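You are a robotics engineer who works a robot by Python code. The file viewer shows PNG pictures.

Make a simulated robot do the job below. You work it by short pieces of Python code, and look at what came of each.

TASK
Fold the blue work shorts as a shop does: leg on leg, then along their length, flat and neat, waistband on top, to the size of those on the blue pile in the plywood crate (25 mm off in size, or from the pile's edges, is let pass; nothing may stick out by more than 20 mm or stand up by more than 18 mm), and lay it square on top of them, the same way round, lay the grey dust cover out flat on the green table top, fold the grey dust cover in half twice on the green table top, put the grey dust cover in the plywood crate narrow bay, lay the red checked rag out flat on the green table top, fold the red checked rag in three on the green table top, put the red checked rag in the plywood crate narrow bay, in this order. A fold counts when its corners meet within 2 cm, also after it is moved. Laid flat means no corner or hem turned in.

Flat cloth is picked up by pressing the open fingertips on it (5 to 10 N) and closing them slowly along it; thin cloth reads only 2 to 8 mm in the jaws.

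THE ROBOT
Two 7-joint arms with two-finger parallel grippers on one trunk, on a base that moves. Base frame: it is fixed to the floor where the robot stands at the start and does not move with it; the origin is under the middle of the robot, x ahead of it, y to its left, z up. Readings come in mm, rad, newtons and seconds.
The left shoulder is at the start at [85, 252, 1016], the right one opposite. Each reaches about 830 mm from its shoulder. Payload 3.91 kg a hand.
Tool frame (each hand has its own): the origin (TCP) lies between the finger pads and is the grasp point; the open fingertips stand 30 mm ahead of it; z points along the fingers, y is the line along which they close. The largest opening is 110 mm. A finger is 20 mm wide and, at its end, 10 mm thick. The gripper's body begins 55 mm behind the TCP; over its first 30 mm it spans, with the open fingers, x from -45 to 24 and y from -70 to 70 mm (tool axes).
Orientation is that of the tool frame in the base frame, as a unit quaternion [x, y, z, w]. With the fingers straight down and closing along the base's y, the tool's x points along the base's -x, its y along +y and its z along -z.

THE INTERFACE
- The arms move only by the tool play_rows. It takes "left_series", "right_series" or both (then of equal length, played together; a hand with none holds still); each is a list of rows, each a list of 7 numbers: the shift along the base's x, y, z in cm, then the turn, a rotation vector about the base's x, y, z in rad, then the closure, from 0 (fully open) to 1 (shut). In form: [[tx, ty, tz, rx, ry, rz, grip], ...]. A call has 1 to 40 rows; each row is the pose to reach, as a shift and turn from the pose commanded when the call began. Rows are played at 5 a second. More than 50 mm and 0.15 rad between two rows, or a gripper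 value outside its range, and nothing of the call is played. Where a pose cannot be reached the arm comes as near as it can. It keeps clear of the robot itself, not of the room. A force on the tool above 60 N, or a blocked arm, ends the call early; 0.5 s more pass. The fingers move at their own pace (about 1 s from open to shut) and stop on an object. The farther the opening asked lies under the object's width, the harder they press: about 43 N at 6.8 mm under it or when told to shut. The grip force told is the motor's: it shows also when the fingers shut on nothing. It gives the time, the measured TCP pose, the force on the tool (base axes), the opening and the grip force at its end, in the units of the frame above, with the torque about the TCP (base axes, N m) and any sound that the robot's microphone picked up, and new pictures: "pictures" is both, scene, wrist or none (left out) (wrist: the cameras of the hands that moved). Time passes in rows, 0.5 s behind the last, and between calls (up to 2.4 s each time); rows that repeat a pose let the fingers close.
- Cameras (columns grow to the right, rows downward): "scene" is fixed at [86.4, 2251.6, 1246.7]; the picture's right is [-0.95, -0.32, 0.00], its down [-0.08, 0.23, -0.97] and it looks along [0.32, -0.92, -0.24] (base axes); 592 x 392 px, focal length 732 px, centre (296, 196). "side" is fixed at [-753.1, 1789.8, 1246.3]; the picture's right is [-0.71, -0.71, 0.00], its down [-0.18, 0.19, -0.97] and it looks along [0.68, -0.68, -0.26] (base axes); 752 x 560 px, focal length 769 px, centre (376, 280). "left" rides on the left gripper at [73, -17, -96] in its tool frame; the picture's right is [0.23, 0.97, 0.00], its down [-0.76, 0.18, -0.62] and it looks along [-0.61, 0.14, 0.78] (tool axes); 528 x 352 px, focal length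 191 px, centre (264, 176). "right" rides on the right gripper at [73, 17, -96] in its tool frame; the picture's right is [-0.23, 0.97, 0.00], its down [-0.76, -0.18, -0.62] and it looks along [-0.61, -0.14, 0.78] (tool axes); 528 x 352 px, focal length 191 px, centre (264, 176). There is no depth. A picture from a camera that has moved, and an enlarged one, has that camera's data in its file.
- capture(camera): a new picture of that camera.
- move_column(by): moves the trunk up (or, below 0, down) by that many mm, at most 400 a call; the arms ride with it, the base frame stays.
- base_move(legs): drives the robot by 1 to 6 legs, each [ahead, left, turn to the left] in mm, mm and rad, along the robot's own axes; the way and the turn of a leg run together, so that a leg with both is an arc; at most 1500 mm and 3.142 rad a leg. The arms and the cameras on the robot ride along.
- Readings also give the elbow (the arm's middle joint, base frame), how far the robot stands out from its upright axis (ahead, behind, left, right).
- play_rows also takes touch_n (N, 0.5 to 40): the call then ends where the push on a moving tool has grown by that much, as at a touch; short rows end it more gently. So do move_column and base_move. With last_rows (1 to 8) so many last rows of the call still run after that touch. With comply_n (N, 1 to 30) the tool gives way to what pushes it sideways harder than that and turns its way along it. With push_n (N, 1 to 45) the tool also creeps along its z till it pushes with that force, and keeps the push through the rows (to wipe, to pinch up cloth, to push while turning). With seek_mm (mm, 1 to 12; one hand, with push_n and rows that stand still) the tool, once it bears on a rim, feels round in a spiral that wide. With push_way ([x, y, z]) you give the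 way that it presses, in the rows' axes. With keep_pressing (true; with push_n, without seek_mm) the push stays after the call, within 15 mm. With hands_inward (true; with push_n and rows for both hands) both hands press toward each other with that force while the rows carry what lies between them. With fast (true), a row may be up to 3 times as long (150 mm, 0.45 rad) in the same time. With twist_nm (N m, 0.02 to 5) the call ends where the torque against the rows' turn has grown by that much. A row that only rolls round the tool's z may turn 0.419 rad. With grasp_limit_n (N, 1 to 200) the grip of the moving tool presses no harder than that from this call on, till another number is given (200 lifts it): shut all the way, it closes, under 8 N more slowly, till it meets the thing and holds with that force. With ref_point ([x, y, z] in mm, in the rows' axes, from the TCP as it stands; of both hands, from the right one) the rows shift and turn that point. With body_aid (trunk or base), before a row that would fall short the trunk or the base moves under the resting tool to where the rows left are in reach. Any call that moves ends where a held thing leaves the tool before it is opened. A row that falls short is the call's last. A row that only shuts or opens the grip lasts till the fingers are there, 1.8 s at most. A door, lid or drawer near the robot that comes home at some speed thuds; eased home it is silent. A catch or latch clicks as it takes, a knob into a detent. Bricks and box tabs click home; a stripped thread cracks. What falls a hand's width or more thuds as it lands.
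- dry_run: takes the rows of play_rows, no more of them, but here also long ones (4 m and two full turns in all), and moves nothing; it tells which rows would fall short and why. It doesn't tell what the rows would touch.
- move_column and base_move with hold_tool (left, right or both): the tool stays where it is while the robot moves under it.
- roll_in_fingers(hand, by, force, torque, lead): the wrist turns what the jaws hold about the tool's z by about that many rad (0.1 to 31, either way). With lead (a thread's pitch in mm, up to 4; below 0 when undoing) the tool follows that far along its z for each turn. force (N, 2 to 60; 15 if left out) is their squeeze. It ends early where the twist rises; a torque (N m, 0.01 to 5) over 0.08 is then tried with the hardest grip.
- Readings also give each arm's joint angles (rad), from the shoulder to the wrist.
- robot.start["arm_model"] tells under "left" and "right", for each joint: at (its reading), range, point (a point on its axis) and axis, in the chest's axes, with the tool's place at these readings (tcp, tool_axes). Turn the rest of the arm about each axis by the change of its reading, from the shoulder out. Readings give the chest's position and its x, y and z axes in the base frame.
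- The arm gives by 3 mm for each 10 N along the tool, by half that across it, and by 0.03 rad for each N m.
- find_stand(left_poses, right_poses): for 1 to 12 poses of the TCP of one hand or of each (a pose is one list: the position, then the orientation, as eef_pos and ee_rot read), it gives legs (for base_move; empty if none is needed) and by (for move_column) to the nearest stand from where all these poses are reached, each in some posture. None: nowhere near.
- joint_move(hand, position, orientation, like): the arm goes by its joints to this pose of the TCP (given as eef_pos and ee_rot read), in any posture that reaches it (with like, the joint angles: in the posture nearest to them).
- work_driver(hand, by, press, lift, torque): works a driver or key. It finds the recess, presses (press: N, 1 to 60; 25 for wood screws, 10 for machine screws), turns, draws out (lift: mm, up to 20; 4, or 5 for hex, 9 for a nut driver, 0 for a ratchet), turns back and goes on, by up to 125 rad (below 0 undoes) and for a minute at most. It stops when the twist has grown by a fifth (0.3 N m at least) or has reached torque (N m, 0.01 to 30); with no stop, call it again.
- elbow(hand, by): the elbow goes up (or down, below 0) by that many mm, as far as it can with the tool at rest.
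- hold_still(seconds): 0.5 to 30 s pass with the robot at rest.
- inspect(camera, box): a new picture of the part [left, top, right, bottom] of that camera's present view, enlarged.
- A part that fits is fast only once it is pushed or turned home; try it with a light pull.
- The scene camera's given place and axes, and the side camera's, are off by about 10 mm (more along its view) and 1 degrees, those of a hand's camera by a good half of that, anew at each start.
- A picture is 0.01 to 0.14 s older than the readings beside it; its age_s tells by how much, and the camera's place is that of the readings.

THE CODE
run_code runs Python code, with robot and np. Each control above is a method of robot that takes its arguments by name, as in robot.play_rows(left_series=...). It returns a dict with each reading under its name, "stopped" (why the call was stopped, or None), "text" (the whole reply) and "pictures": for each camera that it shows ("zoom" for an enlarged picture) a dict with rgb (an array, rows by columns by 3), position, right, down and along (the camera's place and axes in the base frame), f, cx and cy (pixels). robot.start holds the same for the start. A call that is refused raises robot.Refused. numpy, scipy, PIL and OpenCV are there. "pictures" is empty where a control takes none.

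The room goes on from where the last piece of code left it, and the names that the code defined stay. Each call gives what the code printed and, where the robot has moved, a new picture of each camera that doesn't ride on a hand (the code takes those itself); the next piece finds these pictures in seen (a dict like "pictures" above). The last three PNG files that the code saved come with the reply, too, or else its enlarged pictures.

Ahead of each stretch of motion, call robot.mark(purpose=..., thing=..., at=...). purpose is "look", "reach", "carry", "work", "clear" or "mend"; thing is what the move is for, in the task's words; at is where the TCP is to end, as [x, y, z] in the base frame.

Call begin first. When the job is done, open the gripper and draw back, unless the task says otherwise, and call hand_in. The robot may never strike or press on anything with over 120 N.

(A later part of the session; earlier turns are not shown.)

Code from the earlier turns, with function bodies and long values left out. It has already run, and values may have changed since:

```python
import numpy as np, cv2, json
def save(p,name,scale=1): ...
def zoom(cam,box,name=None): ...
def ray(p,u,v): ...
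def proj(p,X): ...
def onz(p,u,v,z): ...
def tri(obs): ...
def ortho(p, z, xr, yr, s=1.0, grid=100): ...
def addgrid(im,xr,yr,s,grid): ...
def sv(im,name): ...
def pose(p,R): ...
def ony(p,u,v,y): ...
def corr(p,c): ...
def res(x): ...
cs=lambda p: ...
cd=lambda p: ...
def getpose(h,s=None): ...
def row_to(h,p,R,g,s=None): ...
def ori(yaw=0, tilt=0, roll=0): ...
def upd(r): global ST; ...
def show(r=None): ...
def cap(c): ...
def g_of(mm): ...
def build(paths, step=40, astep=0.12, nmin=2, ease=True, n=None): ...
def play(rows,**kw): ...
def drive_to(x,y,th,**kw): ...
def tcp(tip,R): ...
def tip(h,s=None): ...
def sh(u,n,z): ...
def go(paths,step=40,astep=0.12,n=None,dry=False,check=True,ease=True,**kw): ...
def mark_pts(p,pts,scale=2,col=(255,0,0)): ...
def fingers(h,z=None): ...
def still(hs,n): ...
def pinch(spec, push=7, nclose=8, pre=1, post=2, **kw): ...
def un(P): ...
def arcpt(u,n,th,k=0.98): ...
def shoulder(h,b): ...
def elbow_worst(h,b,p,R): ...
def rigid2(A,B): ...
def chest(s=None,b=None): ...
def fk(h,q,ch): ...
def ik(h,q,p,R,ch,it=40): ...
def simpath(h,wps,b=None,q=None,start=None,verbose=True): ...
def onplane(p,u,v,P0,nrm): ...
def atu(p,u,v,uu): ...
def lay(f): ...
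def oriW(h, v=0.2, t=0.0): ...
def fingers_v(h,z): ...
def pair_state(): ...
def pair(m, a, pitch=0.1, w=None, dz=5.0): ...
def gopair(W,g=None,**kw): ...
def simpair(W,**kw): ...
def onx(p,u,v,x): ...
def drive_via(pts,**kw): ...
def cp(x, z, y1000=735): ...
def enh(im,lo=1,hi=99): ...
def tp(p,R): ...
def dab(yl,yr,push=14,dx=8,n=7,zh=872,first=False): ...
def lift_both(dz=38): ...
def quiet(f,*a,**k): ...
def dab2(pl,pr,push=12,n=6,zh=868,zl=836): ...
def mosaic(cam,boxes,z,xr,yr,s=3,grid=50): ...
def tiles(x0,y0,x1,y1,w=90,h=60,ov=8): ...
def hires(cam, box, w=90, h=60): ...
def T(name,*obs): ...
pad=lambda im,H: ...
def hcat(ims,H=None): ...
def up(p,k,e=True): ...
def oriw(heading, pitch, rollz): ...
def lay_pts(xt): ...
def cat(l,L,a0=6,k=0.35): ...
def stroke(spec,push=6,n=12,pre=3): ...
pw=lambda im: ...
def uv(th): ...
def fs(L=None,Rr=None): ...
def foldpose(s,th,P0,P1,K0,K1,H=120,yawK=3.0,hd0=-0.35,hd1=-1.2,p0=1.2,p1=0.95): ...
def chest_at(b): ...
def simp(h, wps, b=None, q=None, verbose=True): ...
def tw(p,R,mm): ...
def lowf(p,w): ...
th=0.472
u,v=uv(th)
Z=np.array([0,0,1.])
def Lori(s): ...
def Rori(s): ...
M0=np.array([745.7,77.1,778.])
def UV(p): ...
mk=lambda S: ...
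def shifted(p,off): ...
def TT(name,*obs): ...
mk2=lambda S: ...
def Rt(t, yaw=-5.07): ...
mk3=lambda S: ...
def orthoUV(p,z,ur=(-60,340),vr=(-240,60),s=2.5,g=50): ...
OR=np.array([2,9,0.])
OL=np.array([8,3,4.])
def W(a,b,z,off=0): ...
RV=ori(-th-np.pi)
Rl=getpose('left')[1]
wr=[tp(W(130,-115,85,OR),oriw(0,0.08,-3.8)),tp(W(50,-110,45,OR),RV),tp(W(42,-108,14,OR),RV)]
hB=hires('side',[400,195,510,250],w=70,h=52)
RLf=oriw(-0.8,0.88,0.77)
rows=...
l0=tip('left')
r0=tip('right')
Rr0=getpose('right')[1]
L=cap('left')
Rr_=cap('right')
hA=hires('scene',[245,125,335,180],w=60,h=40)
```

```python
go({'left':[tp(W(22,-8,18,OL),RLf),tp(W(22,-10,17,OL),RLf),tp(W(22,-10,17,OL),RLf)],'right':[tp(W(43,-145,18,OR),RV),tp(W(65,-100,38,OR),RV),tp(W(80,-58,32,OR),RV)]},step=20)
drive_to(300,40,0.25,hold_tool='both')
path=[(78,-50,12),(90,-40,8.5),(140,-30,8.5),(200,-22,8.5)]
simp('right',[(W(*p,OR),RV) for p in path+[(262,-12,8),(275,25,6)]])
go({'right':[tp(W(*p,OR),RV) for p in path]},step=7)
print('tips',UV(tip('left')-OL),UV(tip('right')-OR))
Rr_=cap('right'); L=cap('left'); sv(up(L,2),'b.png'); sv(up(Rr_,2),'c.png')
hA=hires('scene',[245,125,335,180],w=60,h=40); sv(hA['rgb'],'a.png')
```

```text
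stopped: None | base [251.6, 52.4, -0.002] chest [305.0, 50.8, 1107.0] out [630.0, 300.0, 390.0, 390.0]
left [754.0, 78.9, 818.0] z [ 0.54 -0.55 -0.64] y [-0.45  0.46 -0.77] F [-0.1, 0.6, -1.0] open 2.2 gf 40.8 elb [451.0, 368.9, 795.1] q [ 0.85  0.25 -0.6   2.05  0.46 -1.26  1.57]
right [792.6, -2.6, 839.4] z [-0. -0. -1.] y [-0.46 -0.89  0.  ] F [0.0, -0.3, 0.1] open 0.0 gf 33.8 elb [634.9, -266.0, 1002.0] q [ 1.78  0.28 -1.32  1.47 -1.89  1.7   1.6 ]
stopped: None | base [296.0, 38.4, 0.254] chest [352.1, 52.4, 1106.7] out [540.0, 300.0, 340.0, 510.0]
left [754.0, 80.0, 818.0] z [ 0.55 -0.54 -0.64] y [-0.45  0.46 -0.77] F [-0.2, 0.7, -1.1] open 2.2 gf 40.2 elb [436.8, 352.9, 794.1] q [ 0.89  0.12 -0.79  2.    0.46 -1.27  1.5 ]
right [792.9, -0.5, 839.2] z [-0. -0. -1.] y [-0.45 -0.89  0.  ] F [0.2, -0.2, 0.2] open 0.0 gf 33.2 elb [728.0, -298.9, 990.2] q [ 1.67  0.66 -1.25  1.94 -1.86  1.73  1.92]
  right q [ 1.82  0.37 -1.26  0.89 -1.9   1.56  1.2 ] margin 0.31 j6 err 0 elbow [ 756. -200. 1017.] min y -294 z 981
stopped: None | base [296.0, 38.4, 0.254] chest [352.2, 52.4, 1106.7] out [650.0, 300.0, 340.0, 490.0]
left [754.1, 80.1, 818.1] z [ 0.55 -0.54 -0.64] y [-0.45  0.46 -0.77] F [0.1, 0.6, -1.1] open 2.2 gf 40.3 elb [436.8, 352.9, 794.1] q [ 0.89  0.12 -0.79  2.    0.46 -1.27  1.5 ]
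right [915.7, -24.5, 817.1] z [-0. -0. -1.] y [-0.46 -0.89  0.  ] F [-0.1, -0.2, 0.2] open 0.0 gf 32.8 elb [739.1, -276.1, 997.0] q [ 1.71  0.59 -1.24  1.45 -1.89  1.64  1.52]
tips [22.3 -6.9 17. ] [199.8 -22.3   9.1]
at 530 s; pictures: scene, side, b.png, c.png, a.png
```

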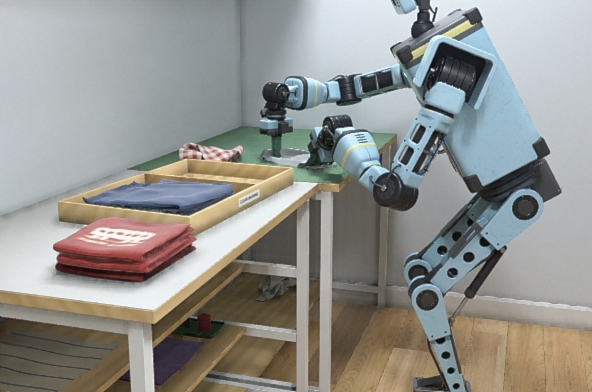

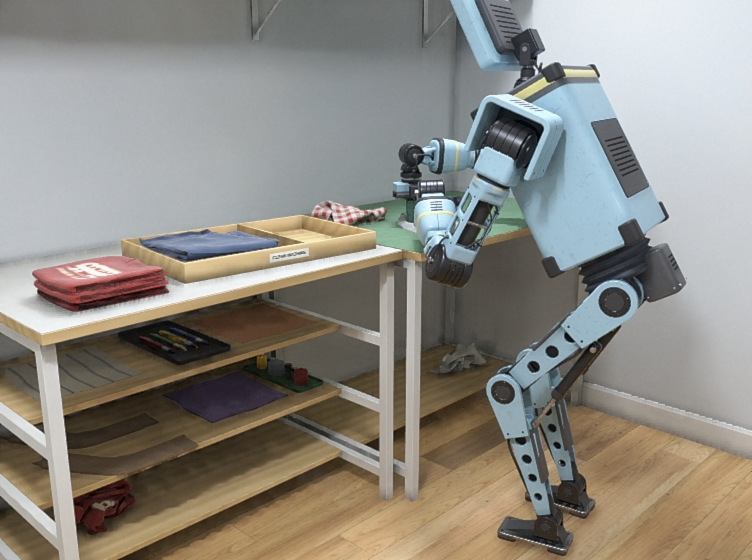

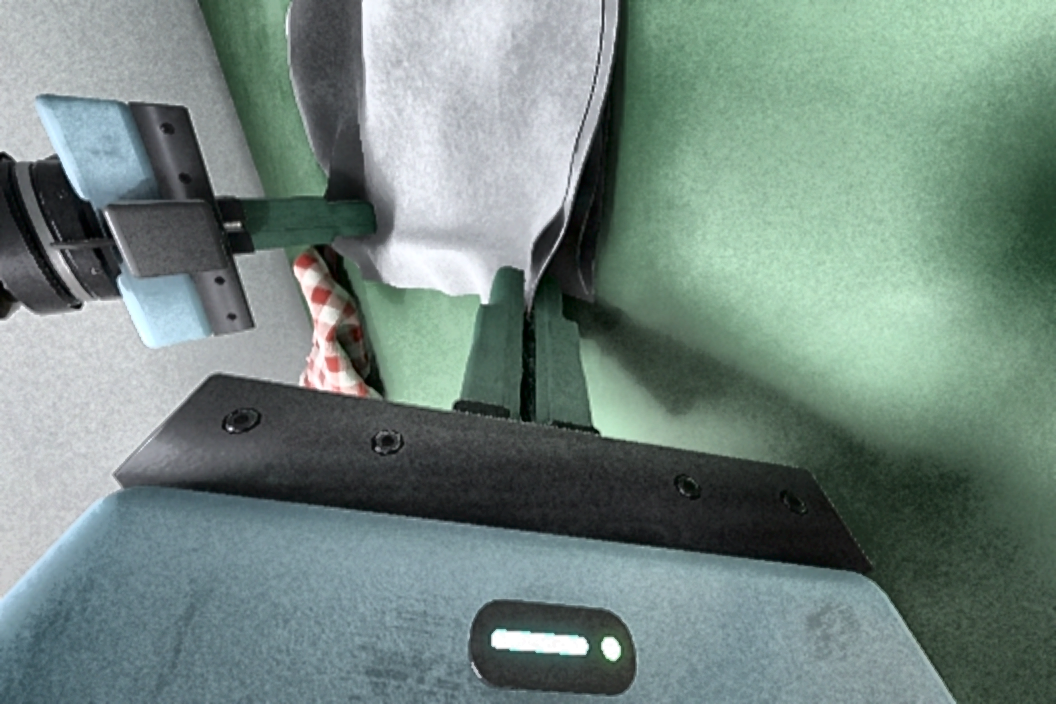

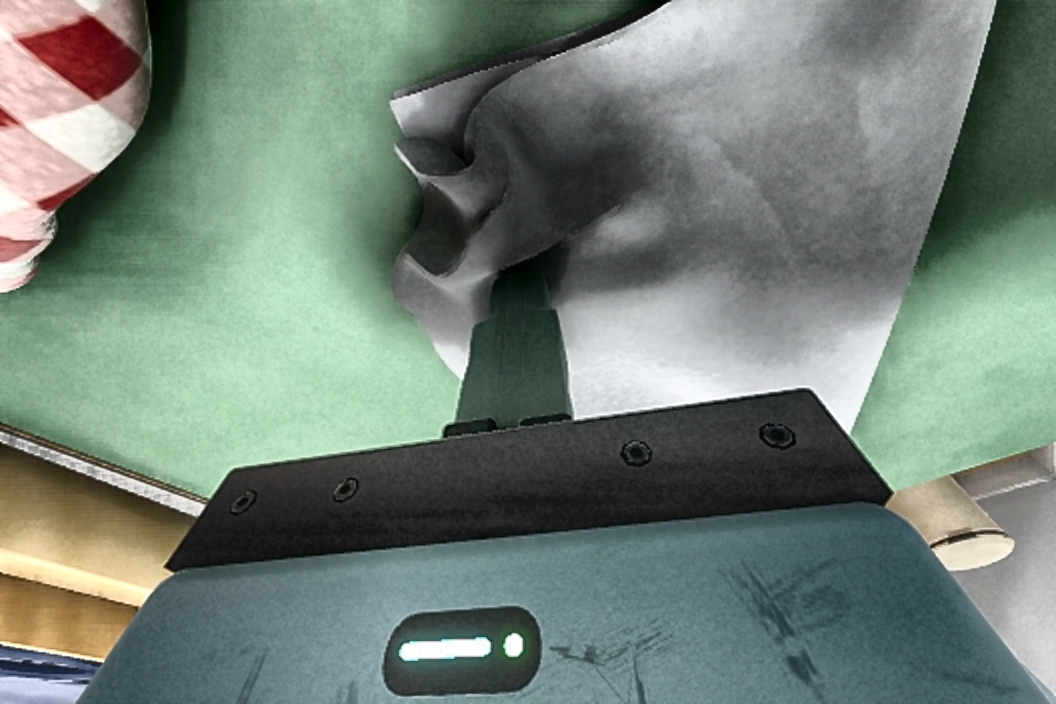

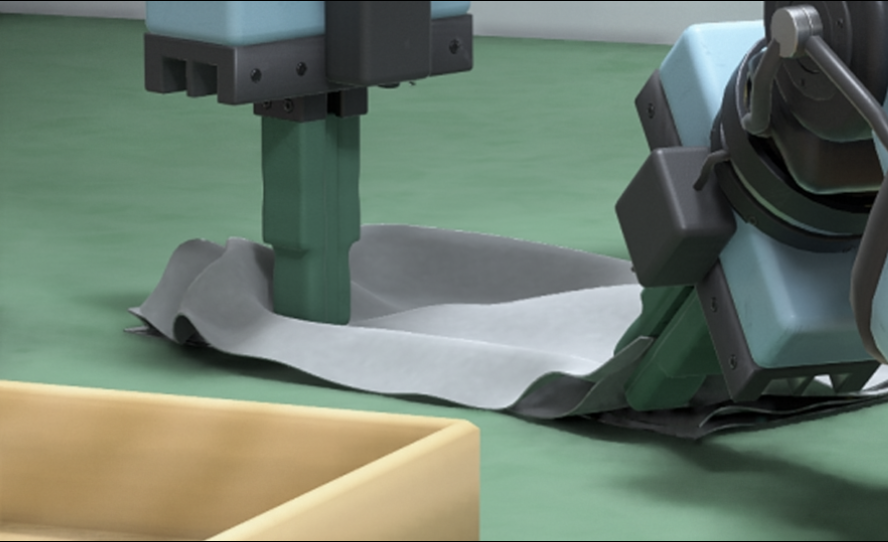

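```python
z=zoom('right',[170,10,350,170]); sv(up(z,2),'b.png')
z1=zoom('scene',[252,140,288,166]); sv(up(z1,2),'a.png')
z2=zoom('side',[388,198,430,230]); sv(up(z2,1.3),'c.png')
```

```text
at 530 s; pictures: b.png, a.png, c.png
```

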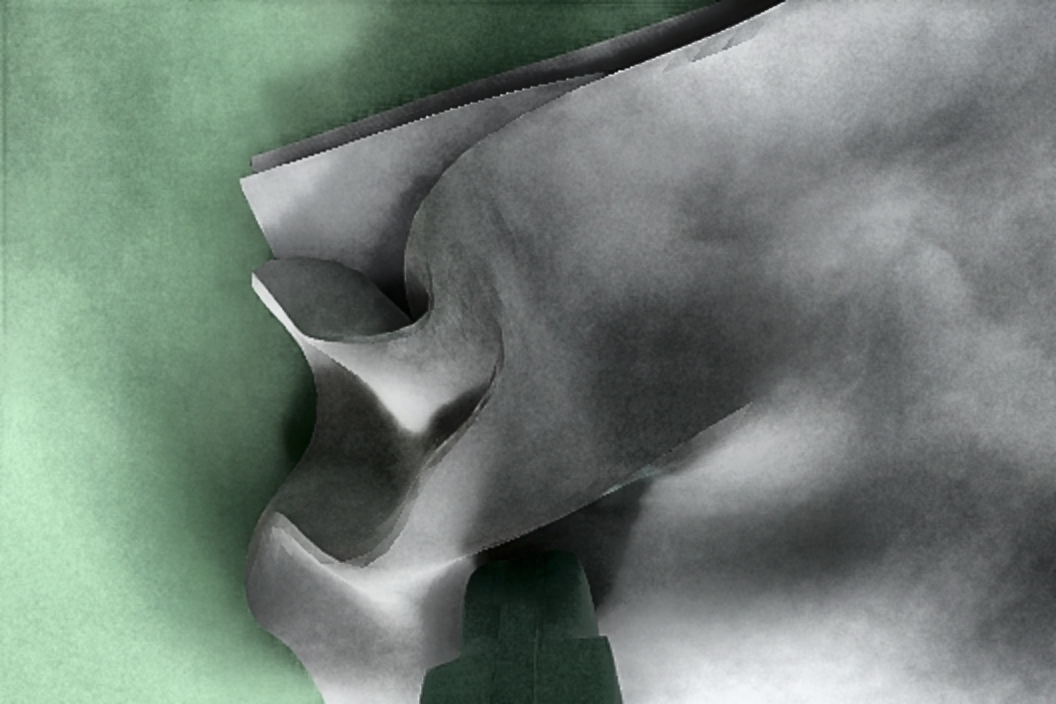

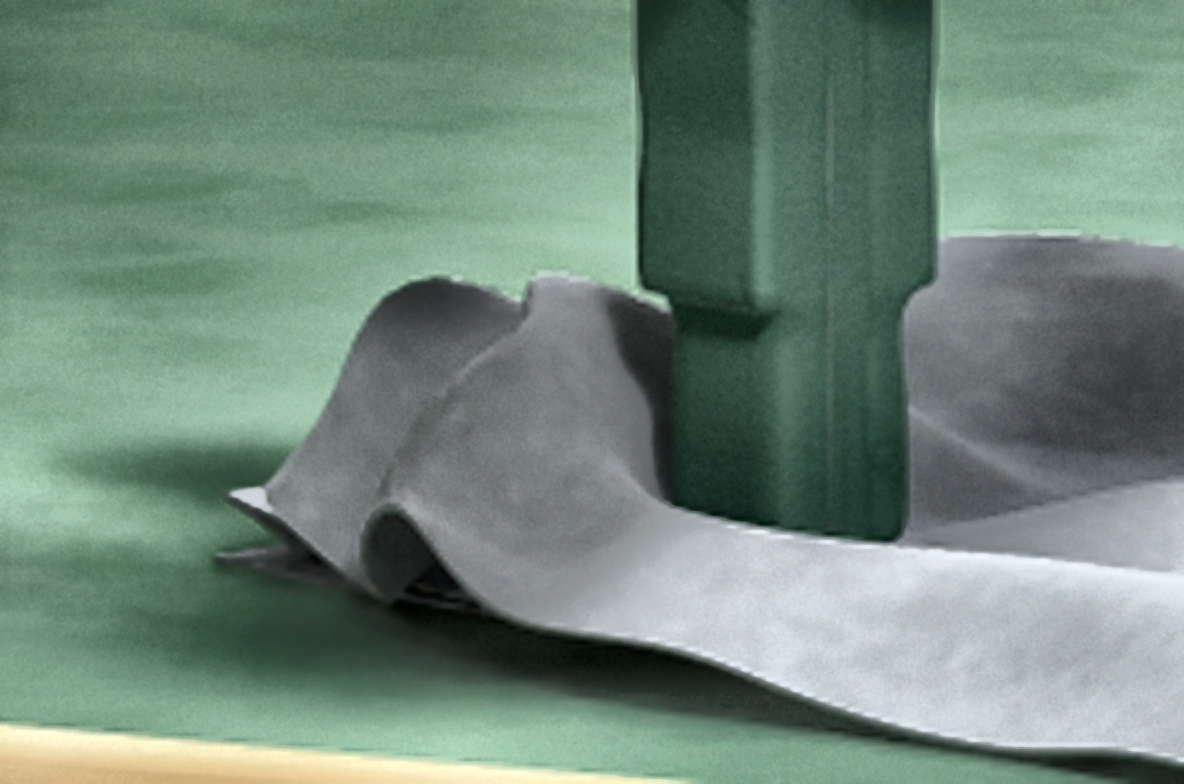

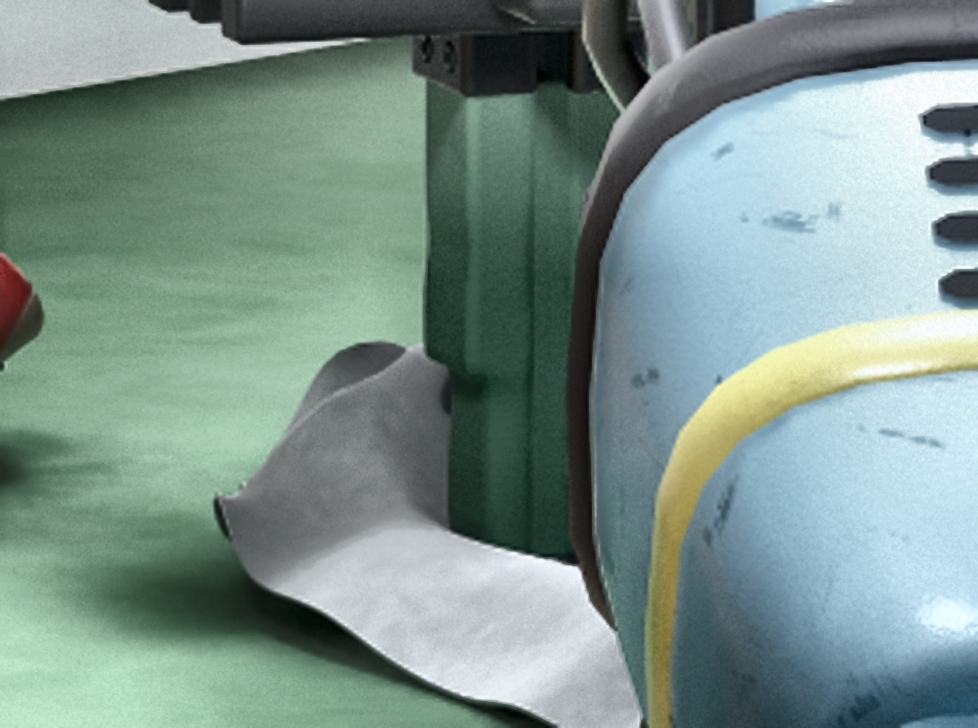

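```python
A=cs(z1); B=cd(z2); ZR=shifted(z,OR)
TT('K tip',(A,2,265,490),(ZR,2,252,275)); TT('Q up',(A,2,228,493),(ZR,2,240,180)); TT('Q low',(A,2,216,558),(ZR,2,251,158))
TT('plate top',(A,2,440,278),(B,1.3,370,342)); TT('wave1 edge',(A,2,385,505),(ZR,2,275,515),(B,1.3,218,497)); TT('wave1 top',(A,2,545,275),(B,1.3,418,346))
TT('finger corner',(A,2,672,505),(B,1.3,450,530))
for q in ((340,340),(410,325),(405,260),(470,150),(330,400),(350,565)):
    print(q,[UV(onz(ZR,q[0]/2,q[1]/2,778+h)) for h in (10,22,34)])
```

```text
K tip [258.8   2.8  10.3] [1.1, 1.1]
Q up [268.6  -0.1   8.4] [1.4, 1.4]
Q low [270.5  -0.    0.6] [1.3, 1.3]
plate top [245.1 -13.2  34.1] [0.3, 0.3]
wave1 edge [227.8  14.8  13.5] [2.8, 1.3, 3.2]
wave1 top [230.6 -16.   35.8] [0.4, 0.4]
finger corner [206.2 -12.9  12.1] [1.5, 1.5]
(340, 340) [array([249.3,  -4.6,  10. ]), array([251.5,  -7.9,  22. ]), array([253.8, -11.2,  34. ])]
(410, 325) [array([248.9, -14.7,  10. ]), array([251.2, -17. ,  22. ]), array([253.4, -19.3,  34. ])]
(405, 260) [array([256.6, -16.6,  10. ]), array([258.1, -18.8,  22. ]), array([259.6, -20.9,  34. ])]
(470, 150) [array([266.1, -28.3,  10. ]), array([266.7, -29.3,  22. ]), array([267.3, -30.4,  34. ])]
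(330, 400) [array([242. ,  -0.2,  10. ]), array([244.9,  -3.9,  22. ]), array([247.9,  -7.6,  34. ])]
(350, 565) [array([216.5,   6.8,  10. ]), array([221.9,   2.4,  22. ]), array([227.3,  -2. ,  34. ])]
at 530 s; pictures: none, as the robot has not moved
```

```python
RU=ori(-th-np.pi/2)
w=[tp(W(196,-22,22,OR),RV),tw(W(205,-18,55,OR),ori(-3.2),10),tw(W(250,-4,56,OR),RU,22),tw(W(254,-3,42,OR),RU,22)]
go({'right':w},step=20,astep=0.13)
z=zoom('right',[170,40,380,180]); sv(up(z,2),'b.png')
z1=zoom('scene',[252,138,288,164]); sv(up(z1,2),'a.png')
```

```text
stopped: None | base [296.0, 38.4, 0.254] chest [352.4, 52.5, 1106.7] out [720.0, 300.0, 340.0, 470.0]
left [754.2, 80.1, 817.9] z [ 0.55 -0.54 -0.64] y [-0.45  0.46 -0.77] F [-0.3, 0.7, -1.1] open 2.2 gf 40.1 elb [436.8, 352.9, 794.1] q [ 0.89  0.12 -0.79  2.    0.46 -1.27  1.5 ]
right [972.8, -31.5, 850.0] z [-0.  0. -1.] y [ 0.89 -0.45 -0.  ] F [0.1, -0.3, 0.3] open 20.9 gf 0.0 elb [754.1, -250.1, 1034.0] q [ 1.86  0.52 -1.32  1.18 -1.8   1.61 -0.23]
at 534 s; pictures: scene, side, b.png, a.png
```

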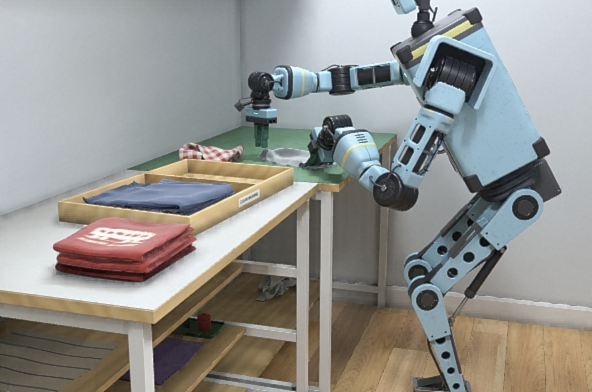

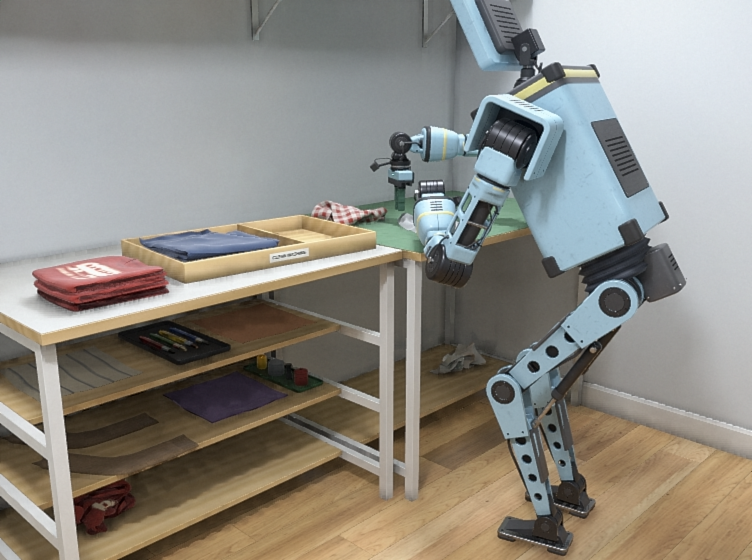

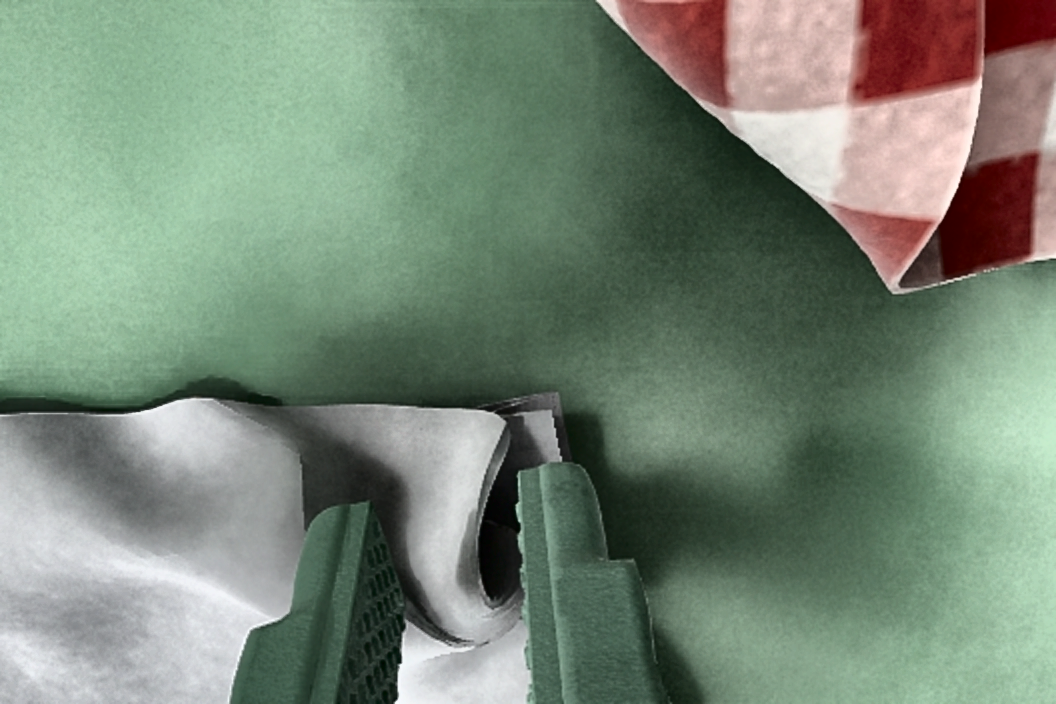

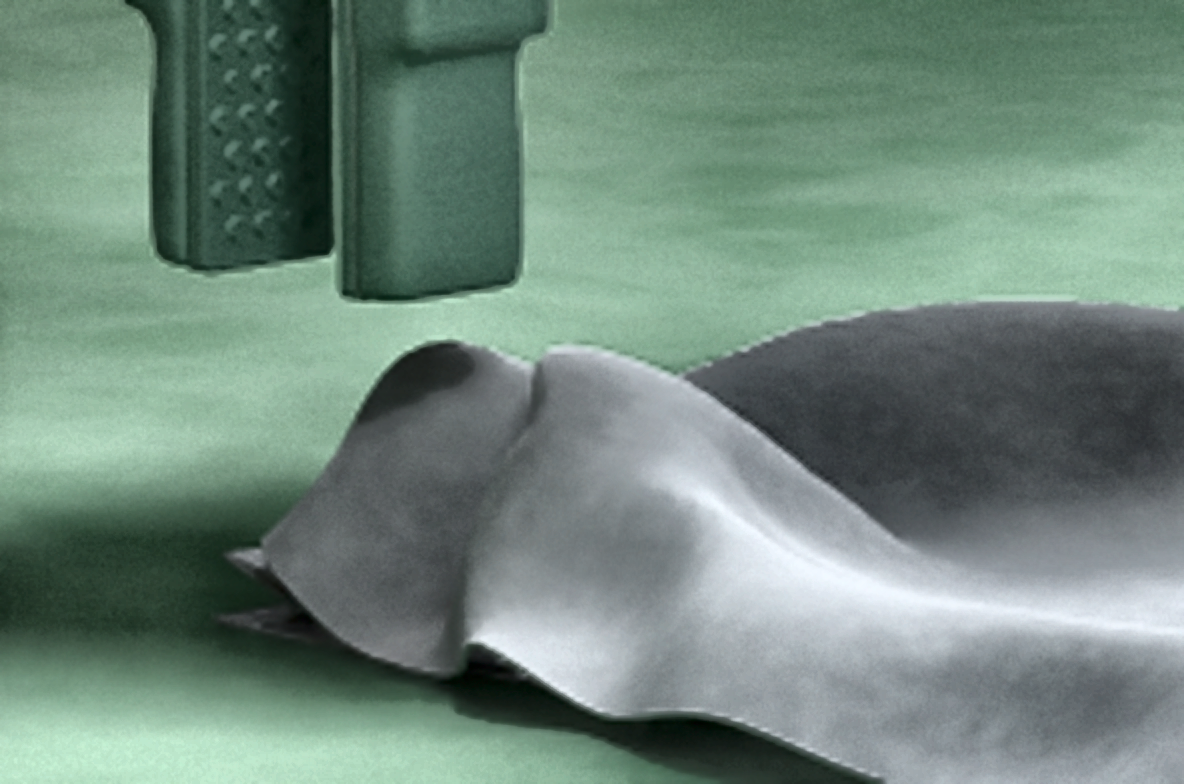

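```python
go({'left':[tp(W(23,-14,20,OL),RLf),tp(W(24,-22,15,OL),RLf)],'right':[tw(W(262,-30,62,OR),RU,34),tw(W(280,-92,58,OR),RU,44)]},n=8)
print('tips',UV(tip('left')-OL),UV(tip('right')-OR))
Rr_=cap('right'); L=cap('left'); sv(up(L,2),'b.png'); sv(up(Rr_,2),'c.png')
hA=hires('scene',[245,125,335,180],w=60,h=40); sv(hA['rgb'],'a.png')
```

```text
stopped: None | base [296.0, 38.4, 0.254] chest [352.1, 52.4, 1106.7] out [680.0, 300.0, 340.0, 540.0]
left [749.2, 66.1, 816.5] z [ 0.54 -0.55 -0.64] y [-0.44  0.46 -0.77] F [-0.1, 0.6, -1.1] open 2.2 gf 40.2 elb [437.1, 344.0, 792.0] q [ 0.88  0.09 -0.81  2.    0.44 -1.28  1.51]
right [955.1, -123.7, 865.6] z [-0.  0. -1.] y [ 0.89 -0.46 -0.  ] F [0.1, -0.1, 0.1] open 42.8 gf 0.0 elb [728.1, -332.1, 1039.9] q [ 1.84  0.78 -1.28  1.4  -1.77  1.64 -0.26]
tips [ 24.3 -21.7  15.3] [280.  -92.4  57.6]
at 536 s; pictures: scene, side, b.png, c.png, a.png
```

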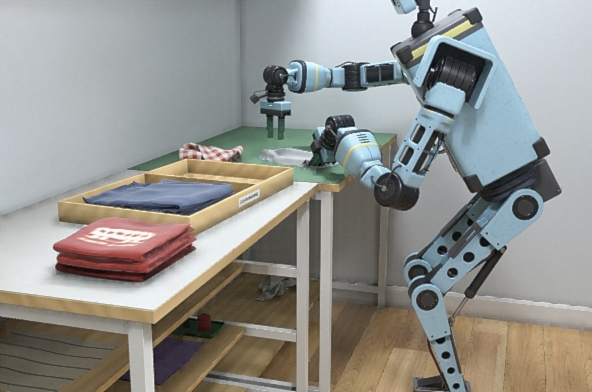

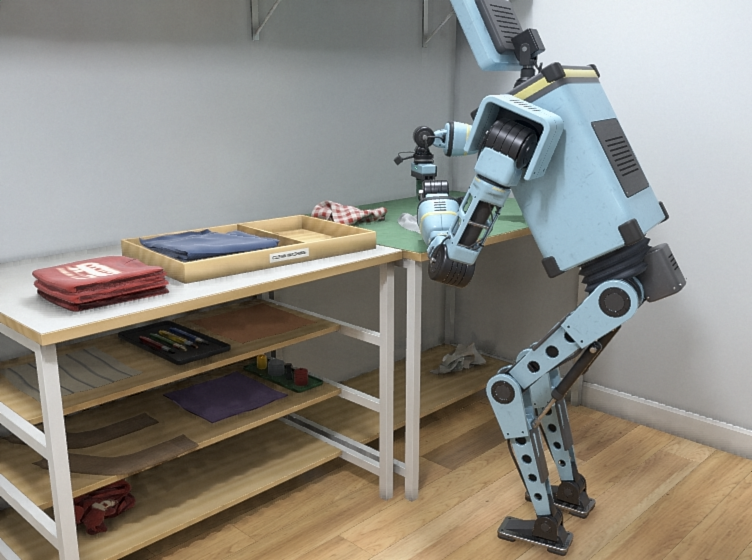

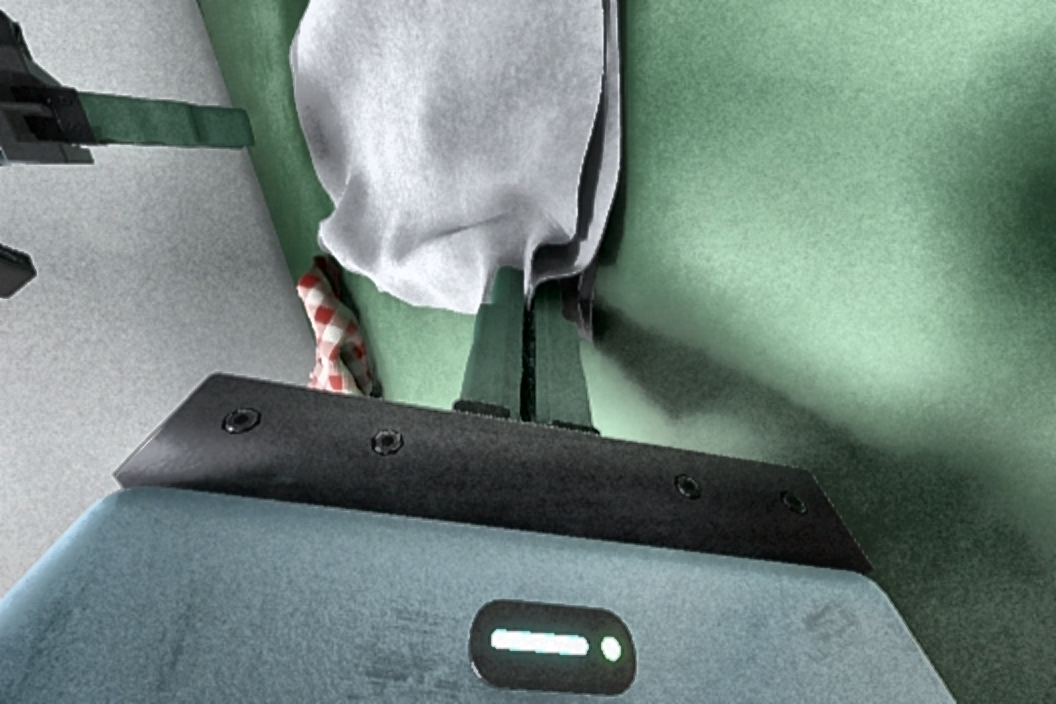

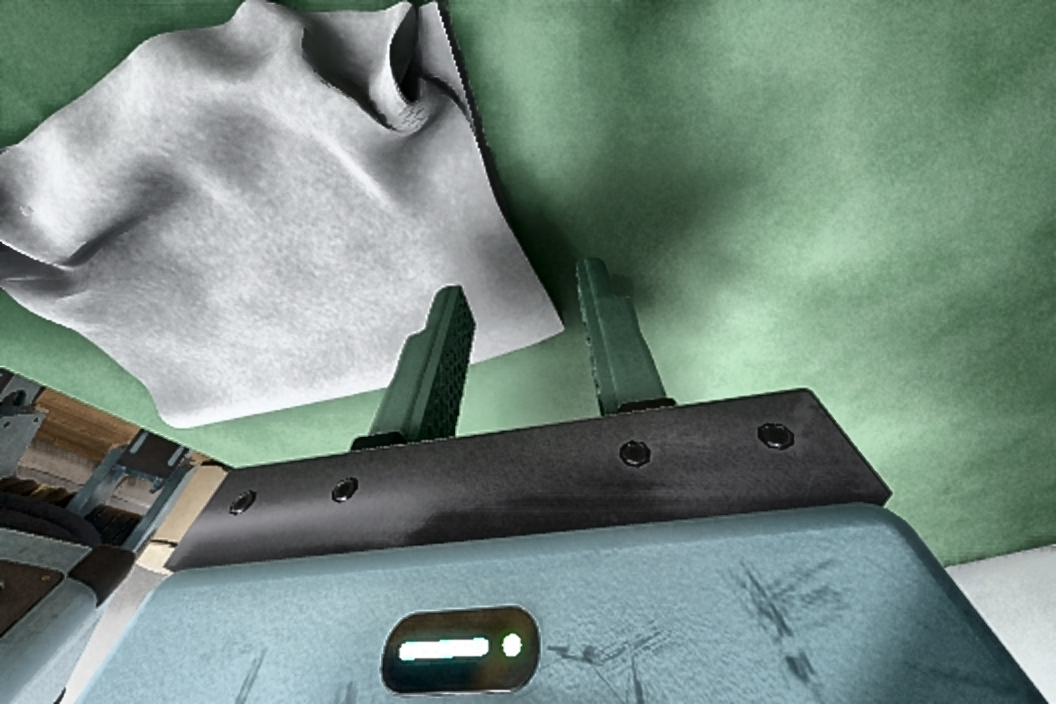

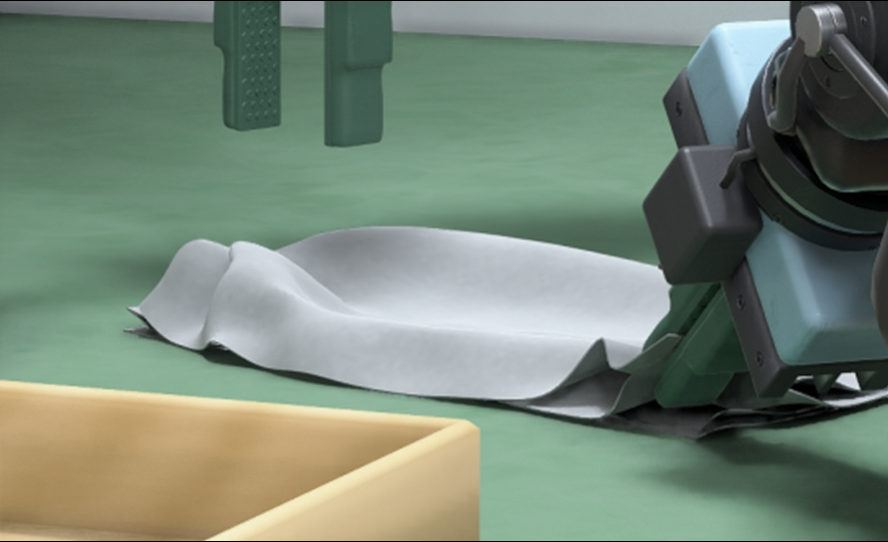

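```python
l0=tip('left'); Rl=getpose('left')[1]; ya=Rl.apply([0,1,0]); up_=ya if ya[2]>0 else -ya
out=-np.array([np.cos(-0.8),np.sin(-0.8),0])
robot.mark(purpose='clear',thing='grey dust cover',at=[float(x) for x in l0+45*out+60*Z])
rows=build({'left':[tw(l0+8*up_+1*Z,Rl,18)]},n=4); rows['left_series']+=[rows['left_series'][-1]]
play(rows)
l1=l0+8*up_+1*Z
go({'left':[tw(l1+18*out+1*Z,Rl,18),tw(l1+42*out+4*Z,Rl,18),tw(l1+55*out+45*Z,oriw(-0.7,0.7,0.6),18)]},step=9)
Rr_=cap('right'); L=cap('left'); sv(up(L,2),'b.png')
hA=hires('scene',[245,125,345,180],w=60,h=40); sv(hA['rgb'],'a.png')
```

```text
stopped: None | base [296.0, 38.4, 0.254] chest [352.1, 52.4, 1107.2] out [680.0, 300.0, 350.0, 540.0]
left [716.1, 97.7, 873.2] z [ 0.49 -0.41 -0.77] y [-0.39  0.68 -0.62] F [0.0, 0.6, -0.9] open 18.0 gf 0.0 elb [481.1, 364.9, 820.1] q [ 1.05  0.12 -0.84  2.18  0.48 -1.67  1.51]
right [955.3, -123.7, 865.5] z [-0.  0. -1.] y [ 0.89 -0.46 -0.  ] F [0.1, -0.1, 0.0] open 42.8 gf 0.1 elb [728.1, -332.1, 1039.9] q [ 1.84  0.78 -1.28  1.4  -1.77  1.64 -0.26]
at 539 s; pictures: scene, side, b.png, a.png
```

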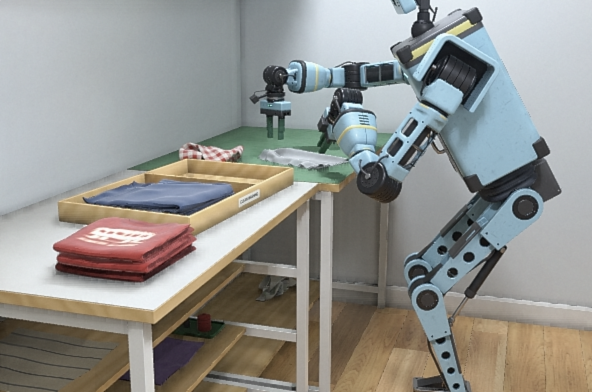

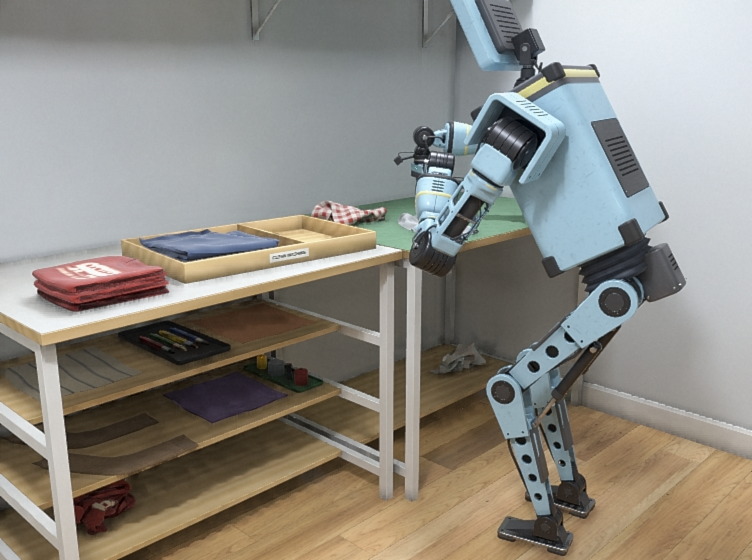

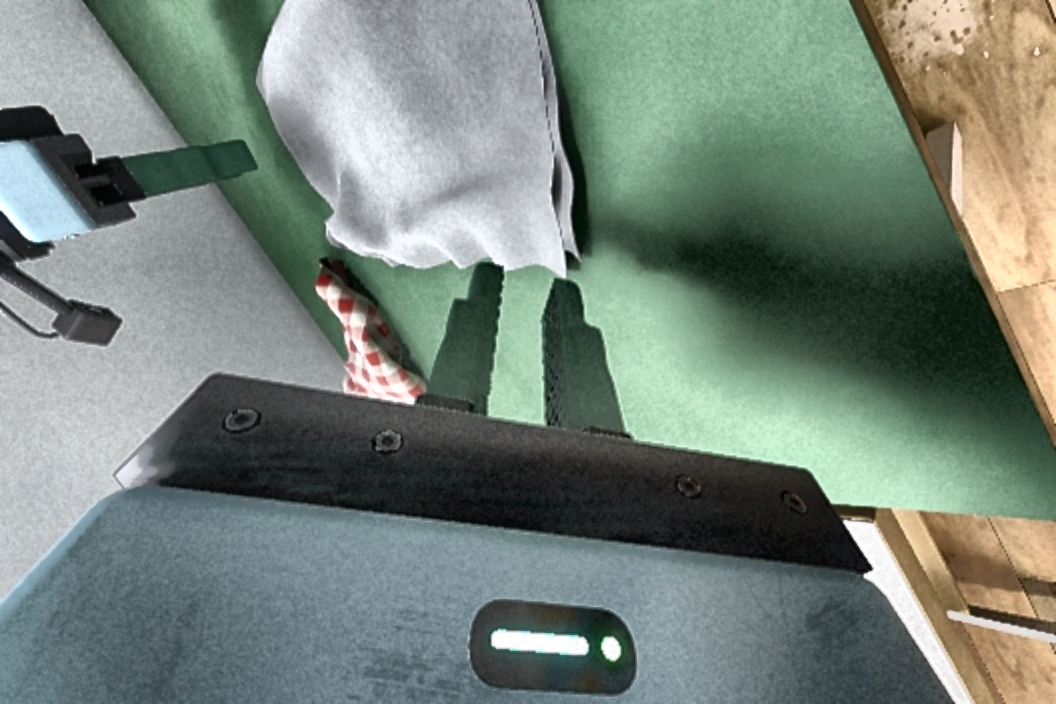

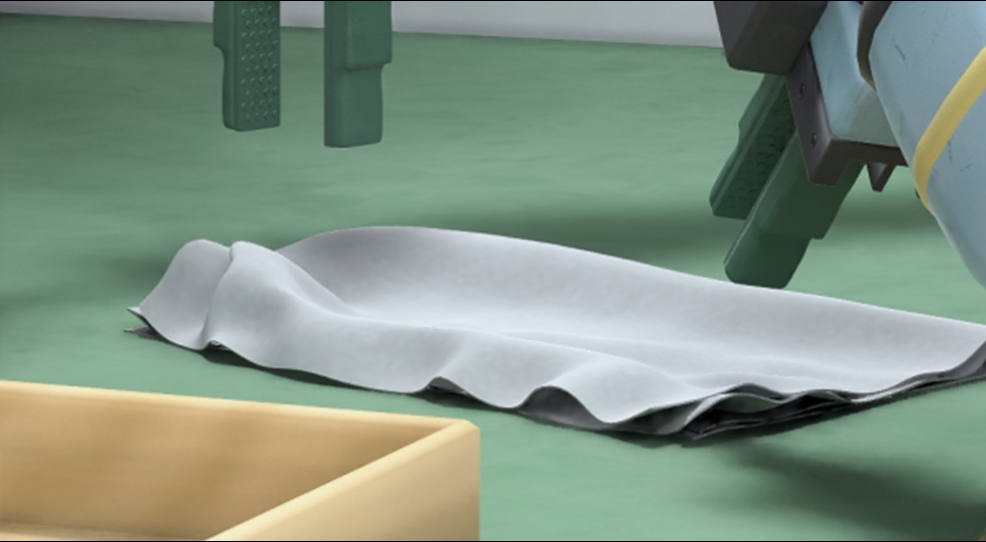

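```python
z1=zoom('scene',[295,156,331,178]); zl=zoom('left',[240,90,315,145]); sv(up(z1,2),'a.png'); sv(up(zl,2),'b.png')
hR=hires('right',[0,0,300,220],w=150,h=110); sv(orthoUV(shifted(hR,OR),790),'c.png')
```

```text
at 539 s; pictures: a.png, b.png, c.png
```

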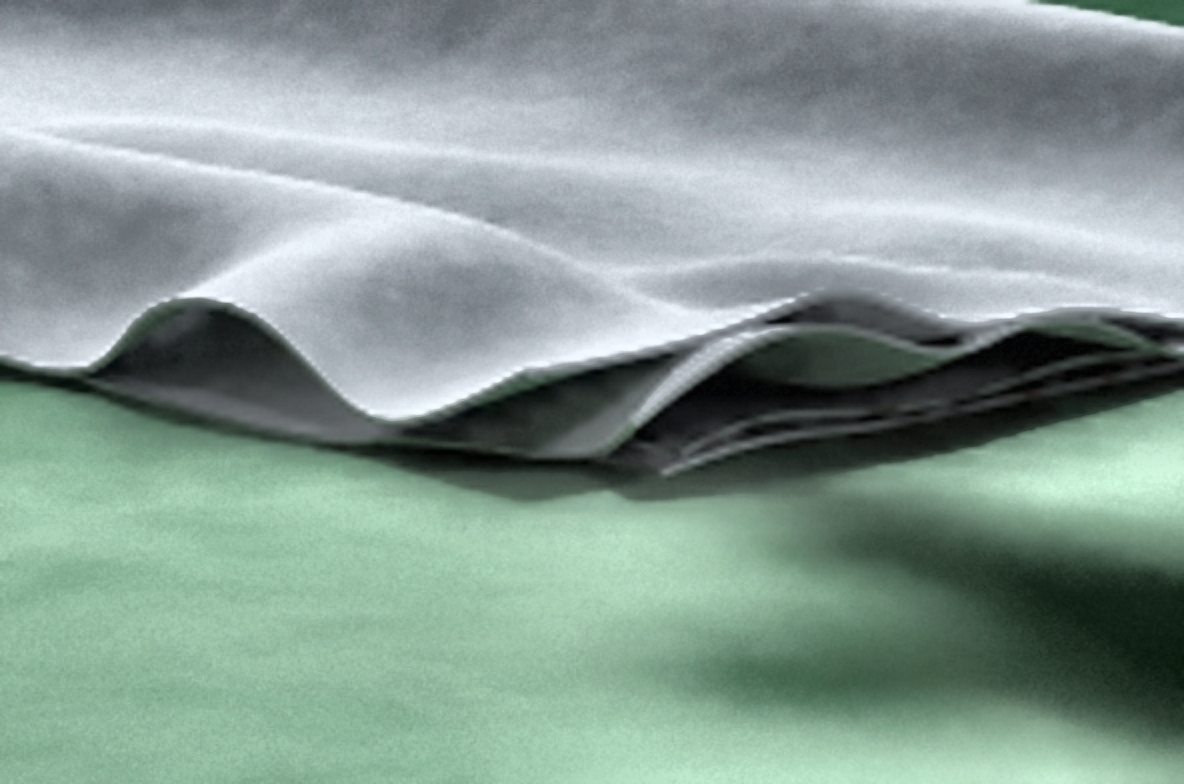

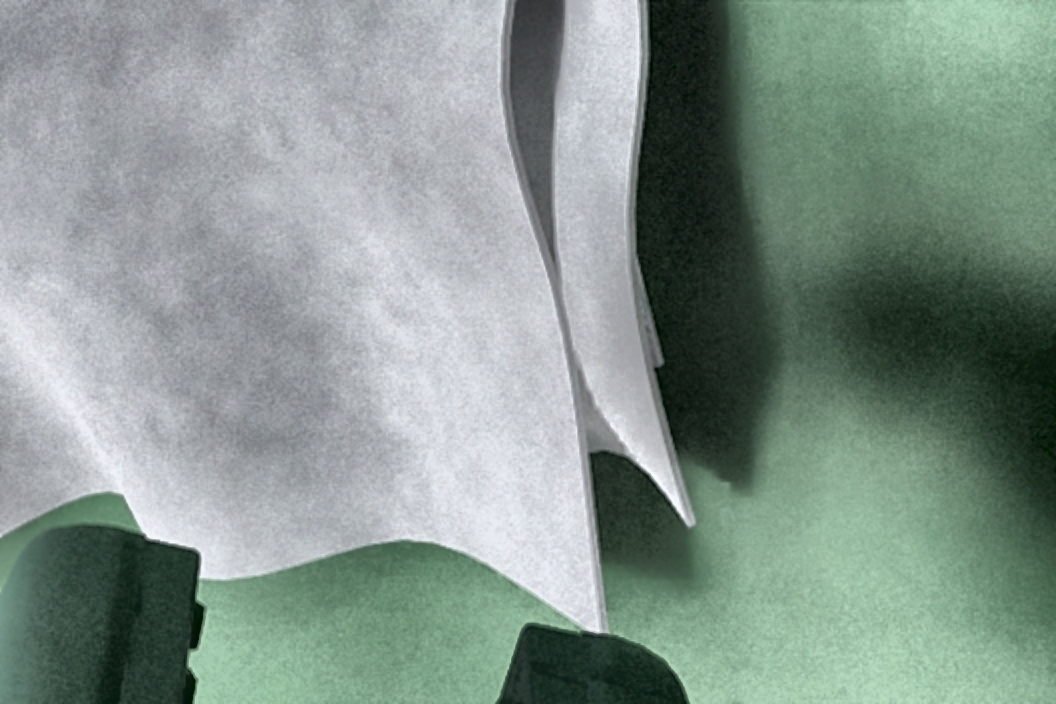

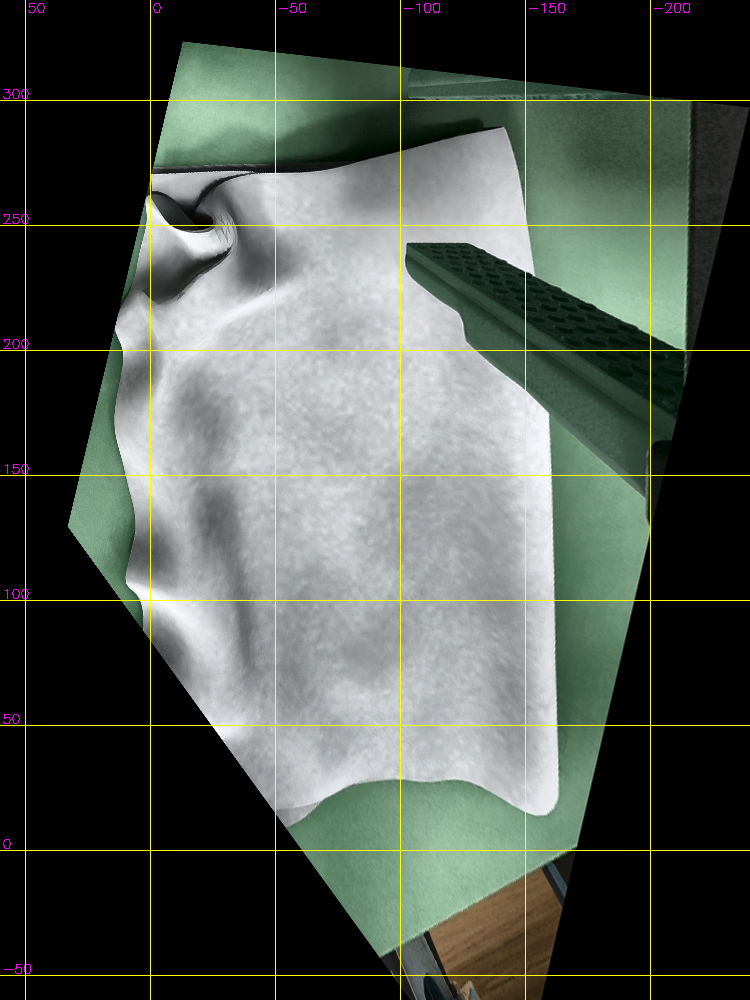

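```python
A=cs(z1); ZL=shifted(zl,OL)
TT('P1',(A,2,525,370),(ZL,2,605,635)); TT('P2',(A,2,607,457),(ZL,2,692,526)); TT('M',(A,2,664,474),(ZL,2,662,366))
LL=shifted(L,OL); RR=shifted(Rr_,OR); A=cs(hA)
TT('far end',(LL,2,258,83),(RR,2,563,327))
for q in ((520,245),(490,170)): print([UV(onz(RR,q[0]/2,q[1]/2,778+h)) for h in (10,20,30)])
print('arch top (scene)',[UV(onz(A,400,227,778+h)) for h in (20,25,30)])
# stand test: left pins the crease end, right pinches the fold's far end
for b in [(296,38,0.254),(330,-20,0.0),(340,-60,-0.1),(370,-60,0.0)]:
    print(b)
    for R_ in (oriw(-0.9,0.3,-th),):
        simp('left',[(W(150,40,80,OL),R_),(W(255,-8,8,OL),R_)],b=b)
    simp('right',[(W(265,-130,12,OR),RV),(W(265,-180,12,OR),RV)],b=b)
```

```text
P1 [ 2.7 11.  13.3] [0.7, 0.7]
P2 [-1.9  4.4  4.7] [0.1, 0.1]
M [ 1.5 -7.4  0.7] [0.2, 0.2]
far end [ 288.6 -141.9   10.3] [0.9, 0.9]
[array([276.9, -89.7,  10. ]), array([278.2, -85.7,  20. ]), array([279.4, -81.7,  30. ])]
[array([272.7, -54.8,  10. ]), array([274.1, -52.8,  20. ]), array([275.6, -50.8,  30. ])]
arch top (scene) [array([ 273.3, -138.5,   20. ]), array([ 252.8, -118.6,   25. ]), array([232.3, -98.7,  30. ])]
(296, 38, 0.254)
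  left q [ 1.45 -0.45 -0.75  0.87  0.34 -1.54  0.19] margin -0.14 j2 err 102 elbow [584. 204. 940.] min y 183 z 837
  right q [ 1.63  1.02 -1.2   1.65 -1.81  1.56  1.31] margin 0.37 j6 err 0 elbow [ 675. -403. 1019.] min y -403 z 1012
(330, -20, 0.0)
  left q [ 1.6   0.01 -0.95  1.05  0.86 -1.48  0.32] margin 0.24 j6 err 0 elbow [708. 210. 956.] min y 210 z 835
  right q [ 1.71  0.53 -1.26  1.49 -1.9   1.65  1.37] margin 0.35 j6 err 0 elbow [ 688. -417.  994.] min y -478 z 994
(340, -60, -0.1)
  left q [ 1.48  0.27 -0.85  1.36  0.86 -1.58  0.39] margin 0.20 j6 err 0 elbow [725. 220. 926.] min y 206 z 833
  right q [ 1.74  0.29 -1.29  1.37 -1.94  1.66  1.38] margin 0.34 j6 err 0 elbow [ 690. -419.  992.] min y -544 z 992
(370, -60, 0.0)
  left q [ 1.5   0.17 -0.92  1.37  0.86 -1.58  0.41] margin 0.19 j6 err 0 elbow [730. 225. 925.] min y 225 z 833
  right q [ 1.69  0.5  -1.27  1.64 -1.92  1.69  1.54] margin 0.32 j6 err 0 elbow [ 728. -449.  985.] min y -519 z 985
at 539 s; pictures: none, as the robot has not moved
```

```python
RVl=oriw(-th-np.pi/2,0.04,-th-np.pi)
robot.mark(purpose='mend',thing='grey dust cover',at=[float(x) for x in W(248,-5,36,OR)])
go({'right':[tw(W(262,-45,66,OR),ori(-2.9),20),tp(W(249,3,52,OR),RVl),tp(W(249,3,38,OR),RVl)]},step=20,astep=0.13)
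go({'right':[tp(W(249,0,22,OR),RVl),tp(W(249,-4,8,OR),RVl)]},step=5)
print(UV(tip('right')-OR))
z=zoom('right',[150,20,390,180]); sv(up(z,2),'b.png')
z1=zoom('scene',[252,140,288,166]); sv(up(z1,2),'a.png')
```

```text
stopped: None | base [296.0, 38.4, 0.254] chest [352.2, 52.5, 1106.5] out [700.0, 300.0, 350.0, 450.0]
left [716.1, 97.6, 873.6] z [ 0.49 -0.41 -0.77] y [-0.39  0.68 -0.62] F [0.1, 0.7, -0.9] open 18.0 gf 0.1 elb [480.9, 364.1, 819.0] q [ 1.05  0.12 -0.84  2.18  0.48 -1.68  1.51]
right [971.2, -23.1, 846.2] z [-0.02 -0.04 -1.  ] y [-0.45 -0.89  0.05] F [0.0, -0.2, 0.2] open 0.0 gf 33.3 elb [756.0, -232.0, 1026.2] q [ 1.84  0.47 -1.27  1.13 -1.86  1.68  1.34]
stopped: None | base [296.0, 38.4, 0.254] chest [352.2, 52.5, 1106.5] out [700.0, 300.0, 350.0, 460.0]
left [716.1, 97.5, 873.6] z [ 0.49 -0.41 -0.77] y [-0.39  0.68 -0.62] F [0.1, 0.7, -0.9] open 18.0 gf 0.1 elb [481.1, 365.0, 819.0] q [ 1.05  0.12 -0.84  2.18  0.48 -1.68  1.51]
right [968.4, -29.8, 816.2] z [-0.02 -0.03 -1.  ] y [-0.46 -0.89  0.04] F [0.1, -0.1, 0.6] open 0.0 gf 33.1 elb [751.0, -239.0, 1010.9] q [ 1.79  0.48 -1.28  1.13 -1.88  1.62  1.34]
[249.   -4.    8.2]
at 545 s; pictures: scene, side, b.png, a.png
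```

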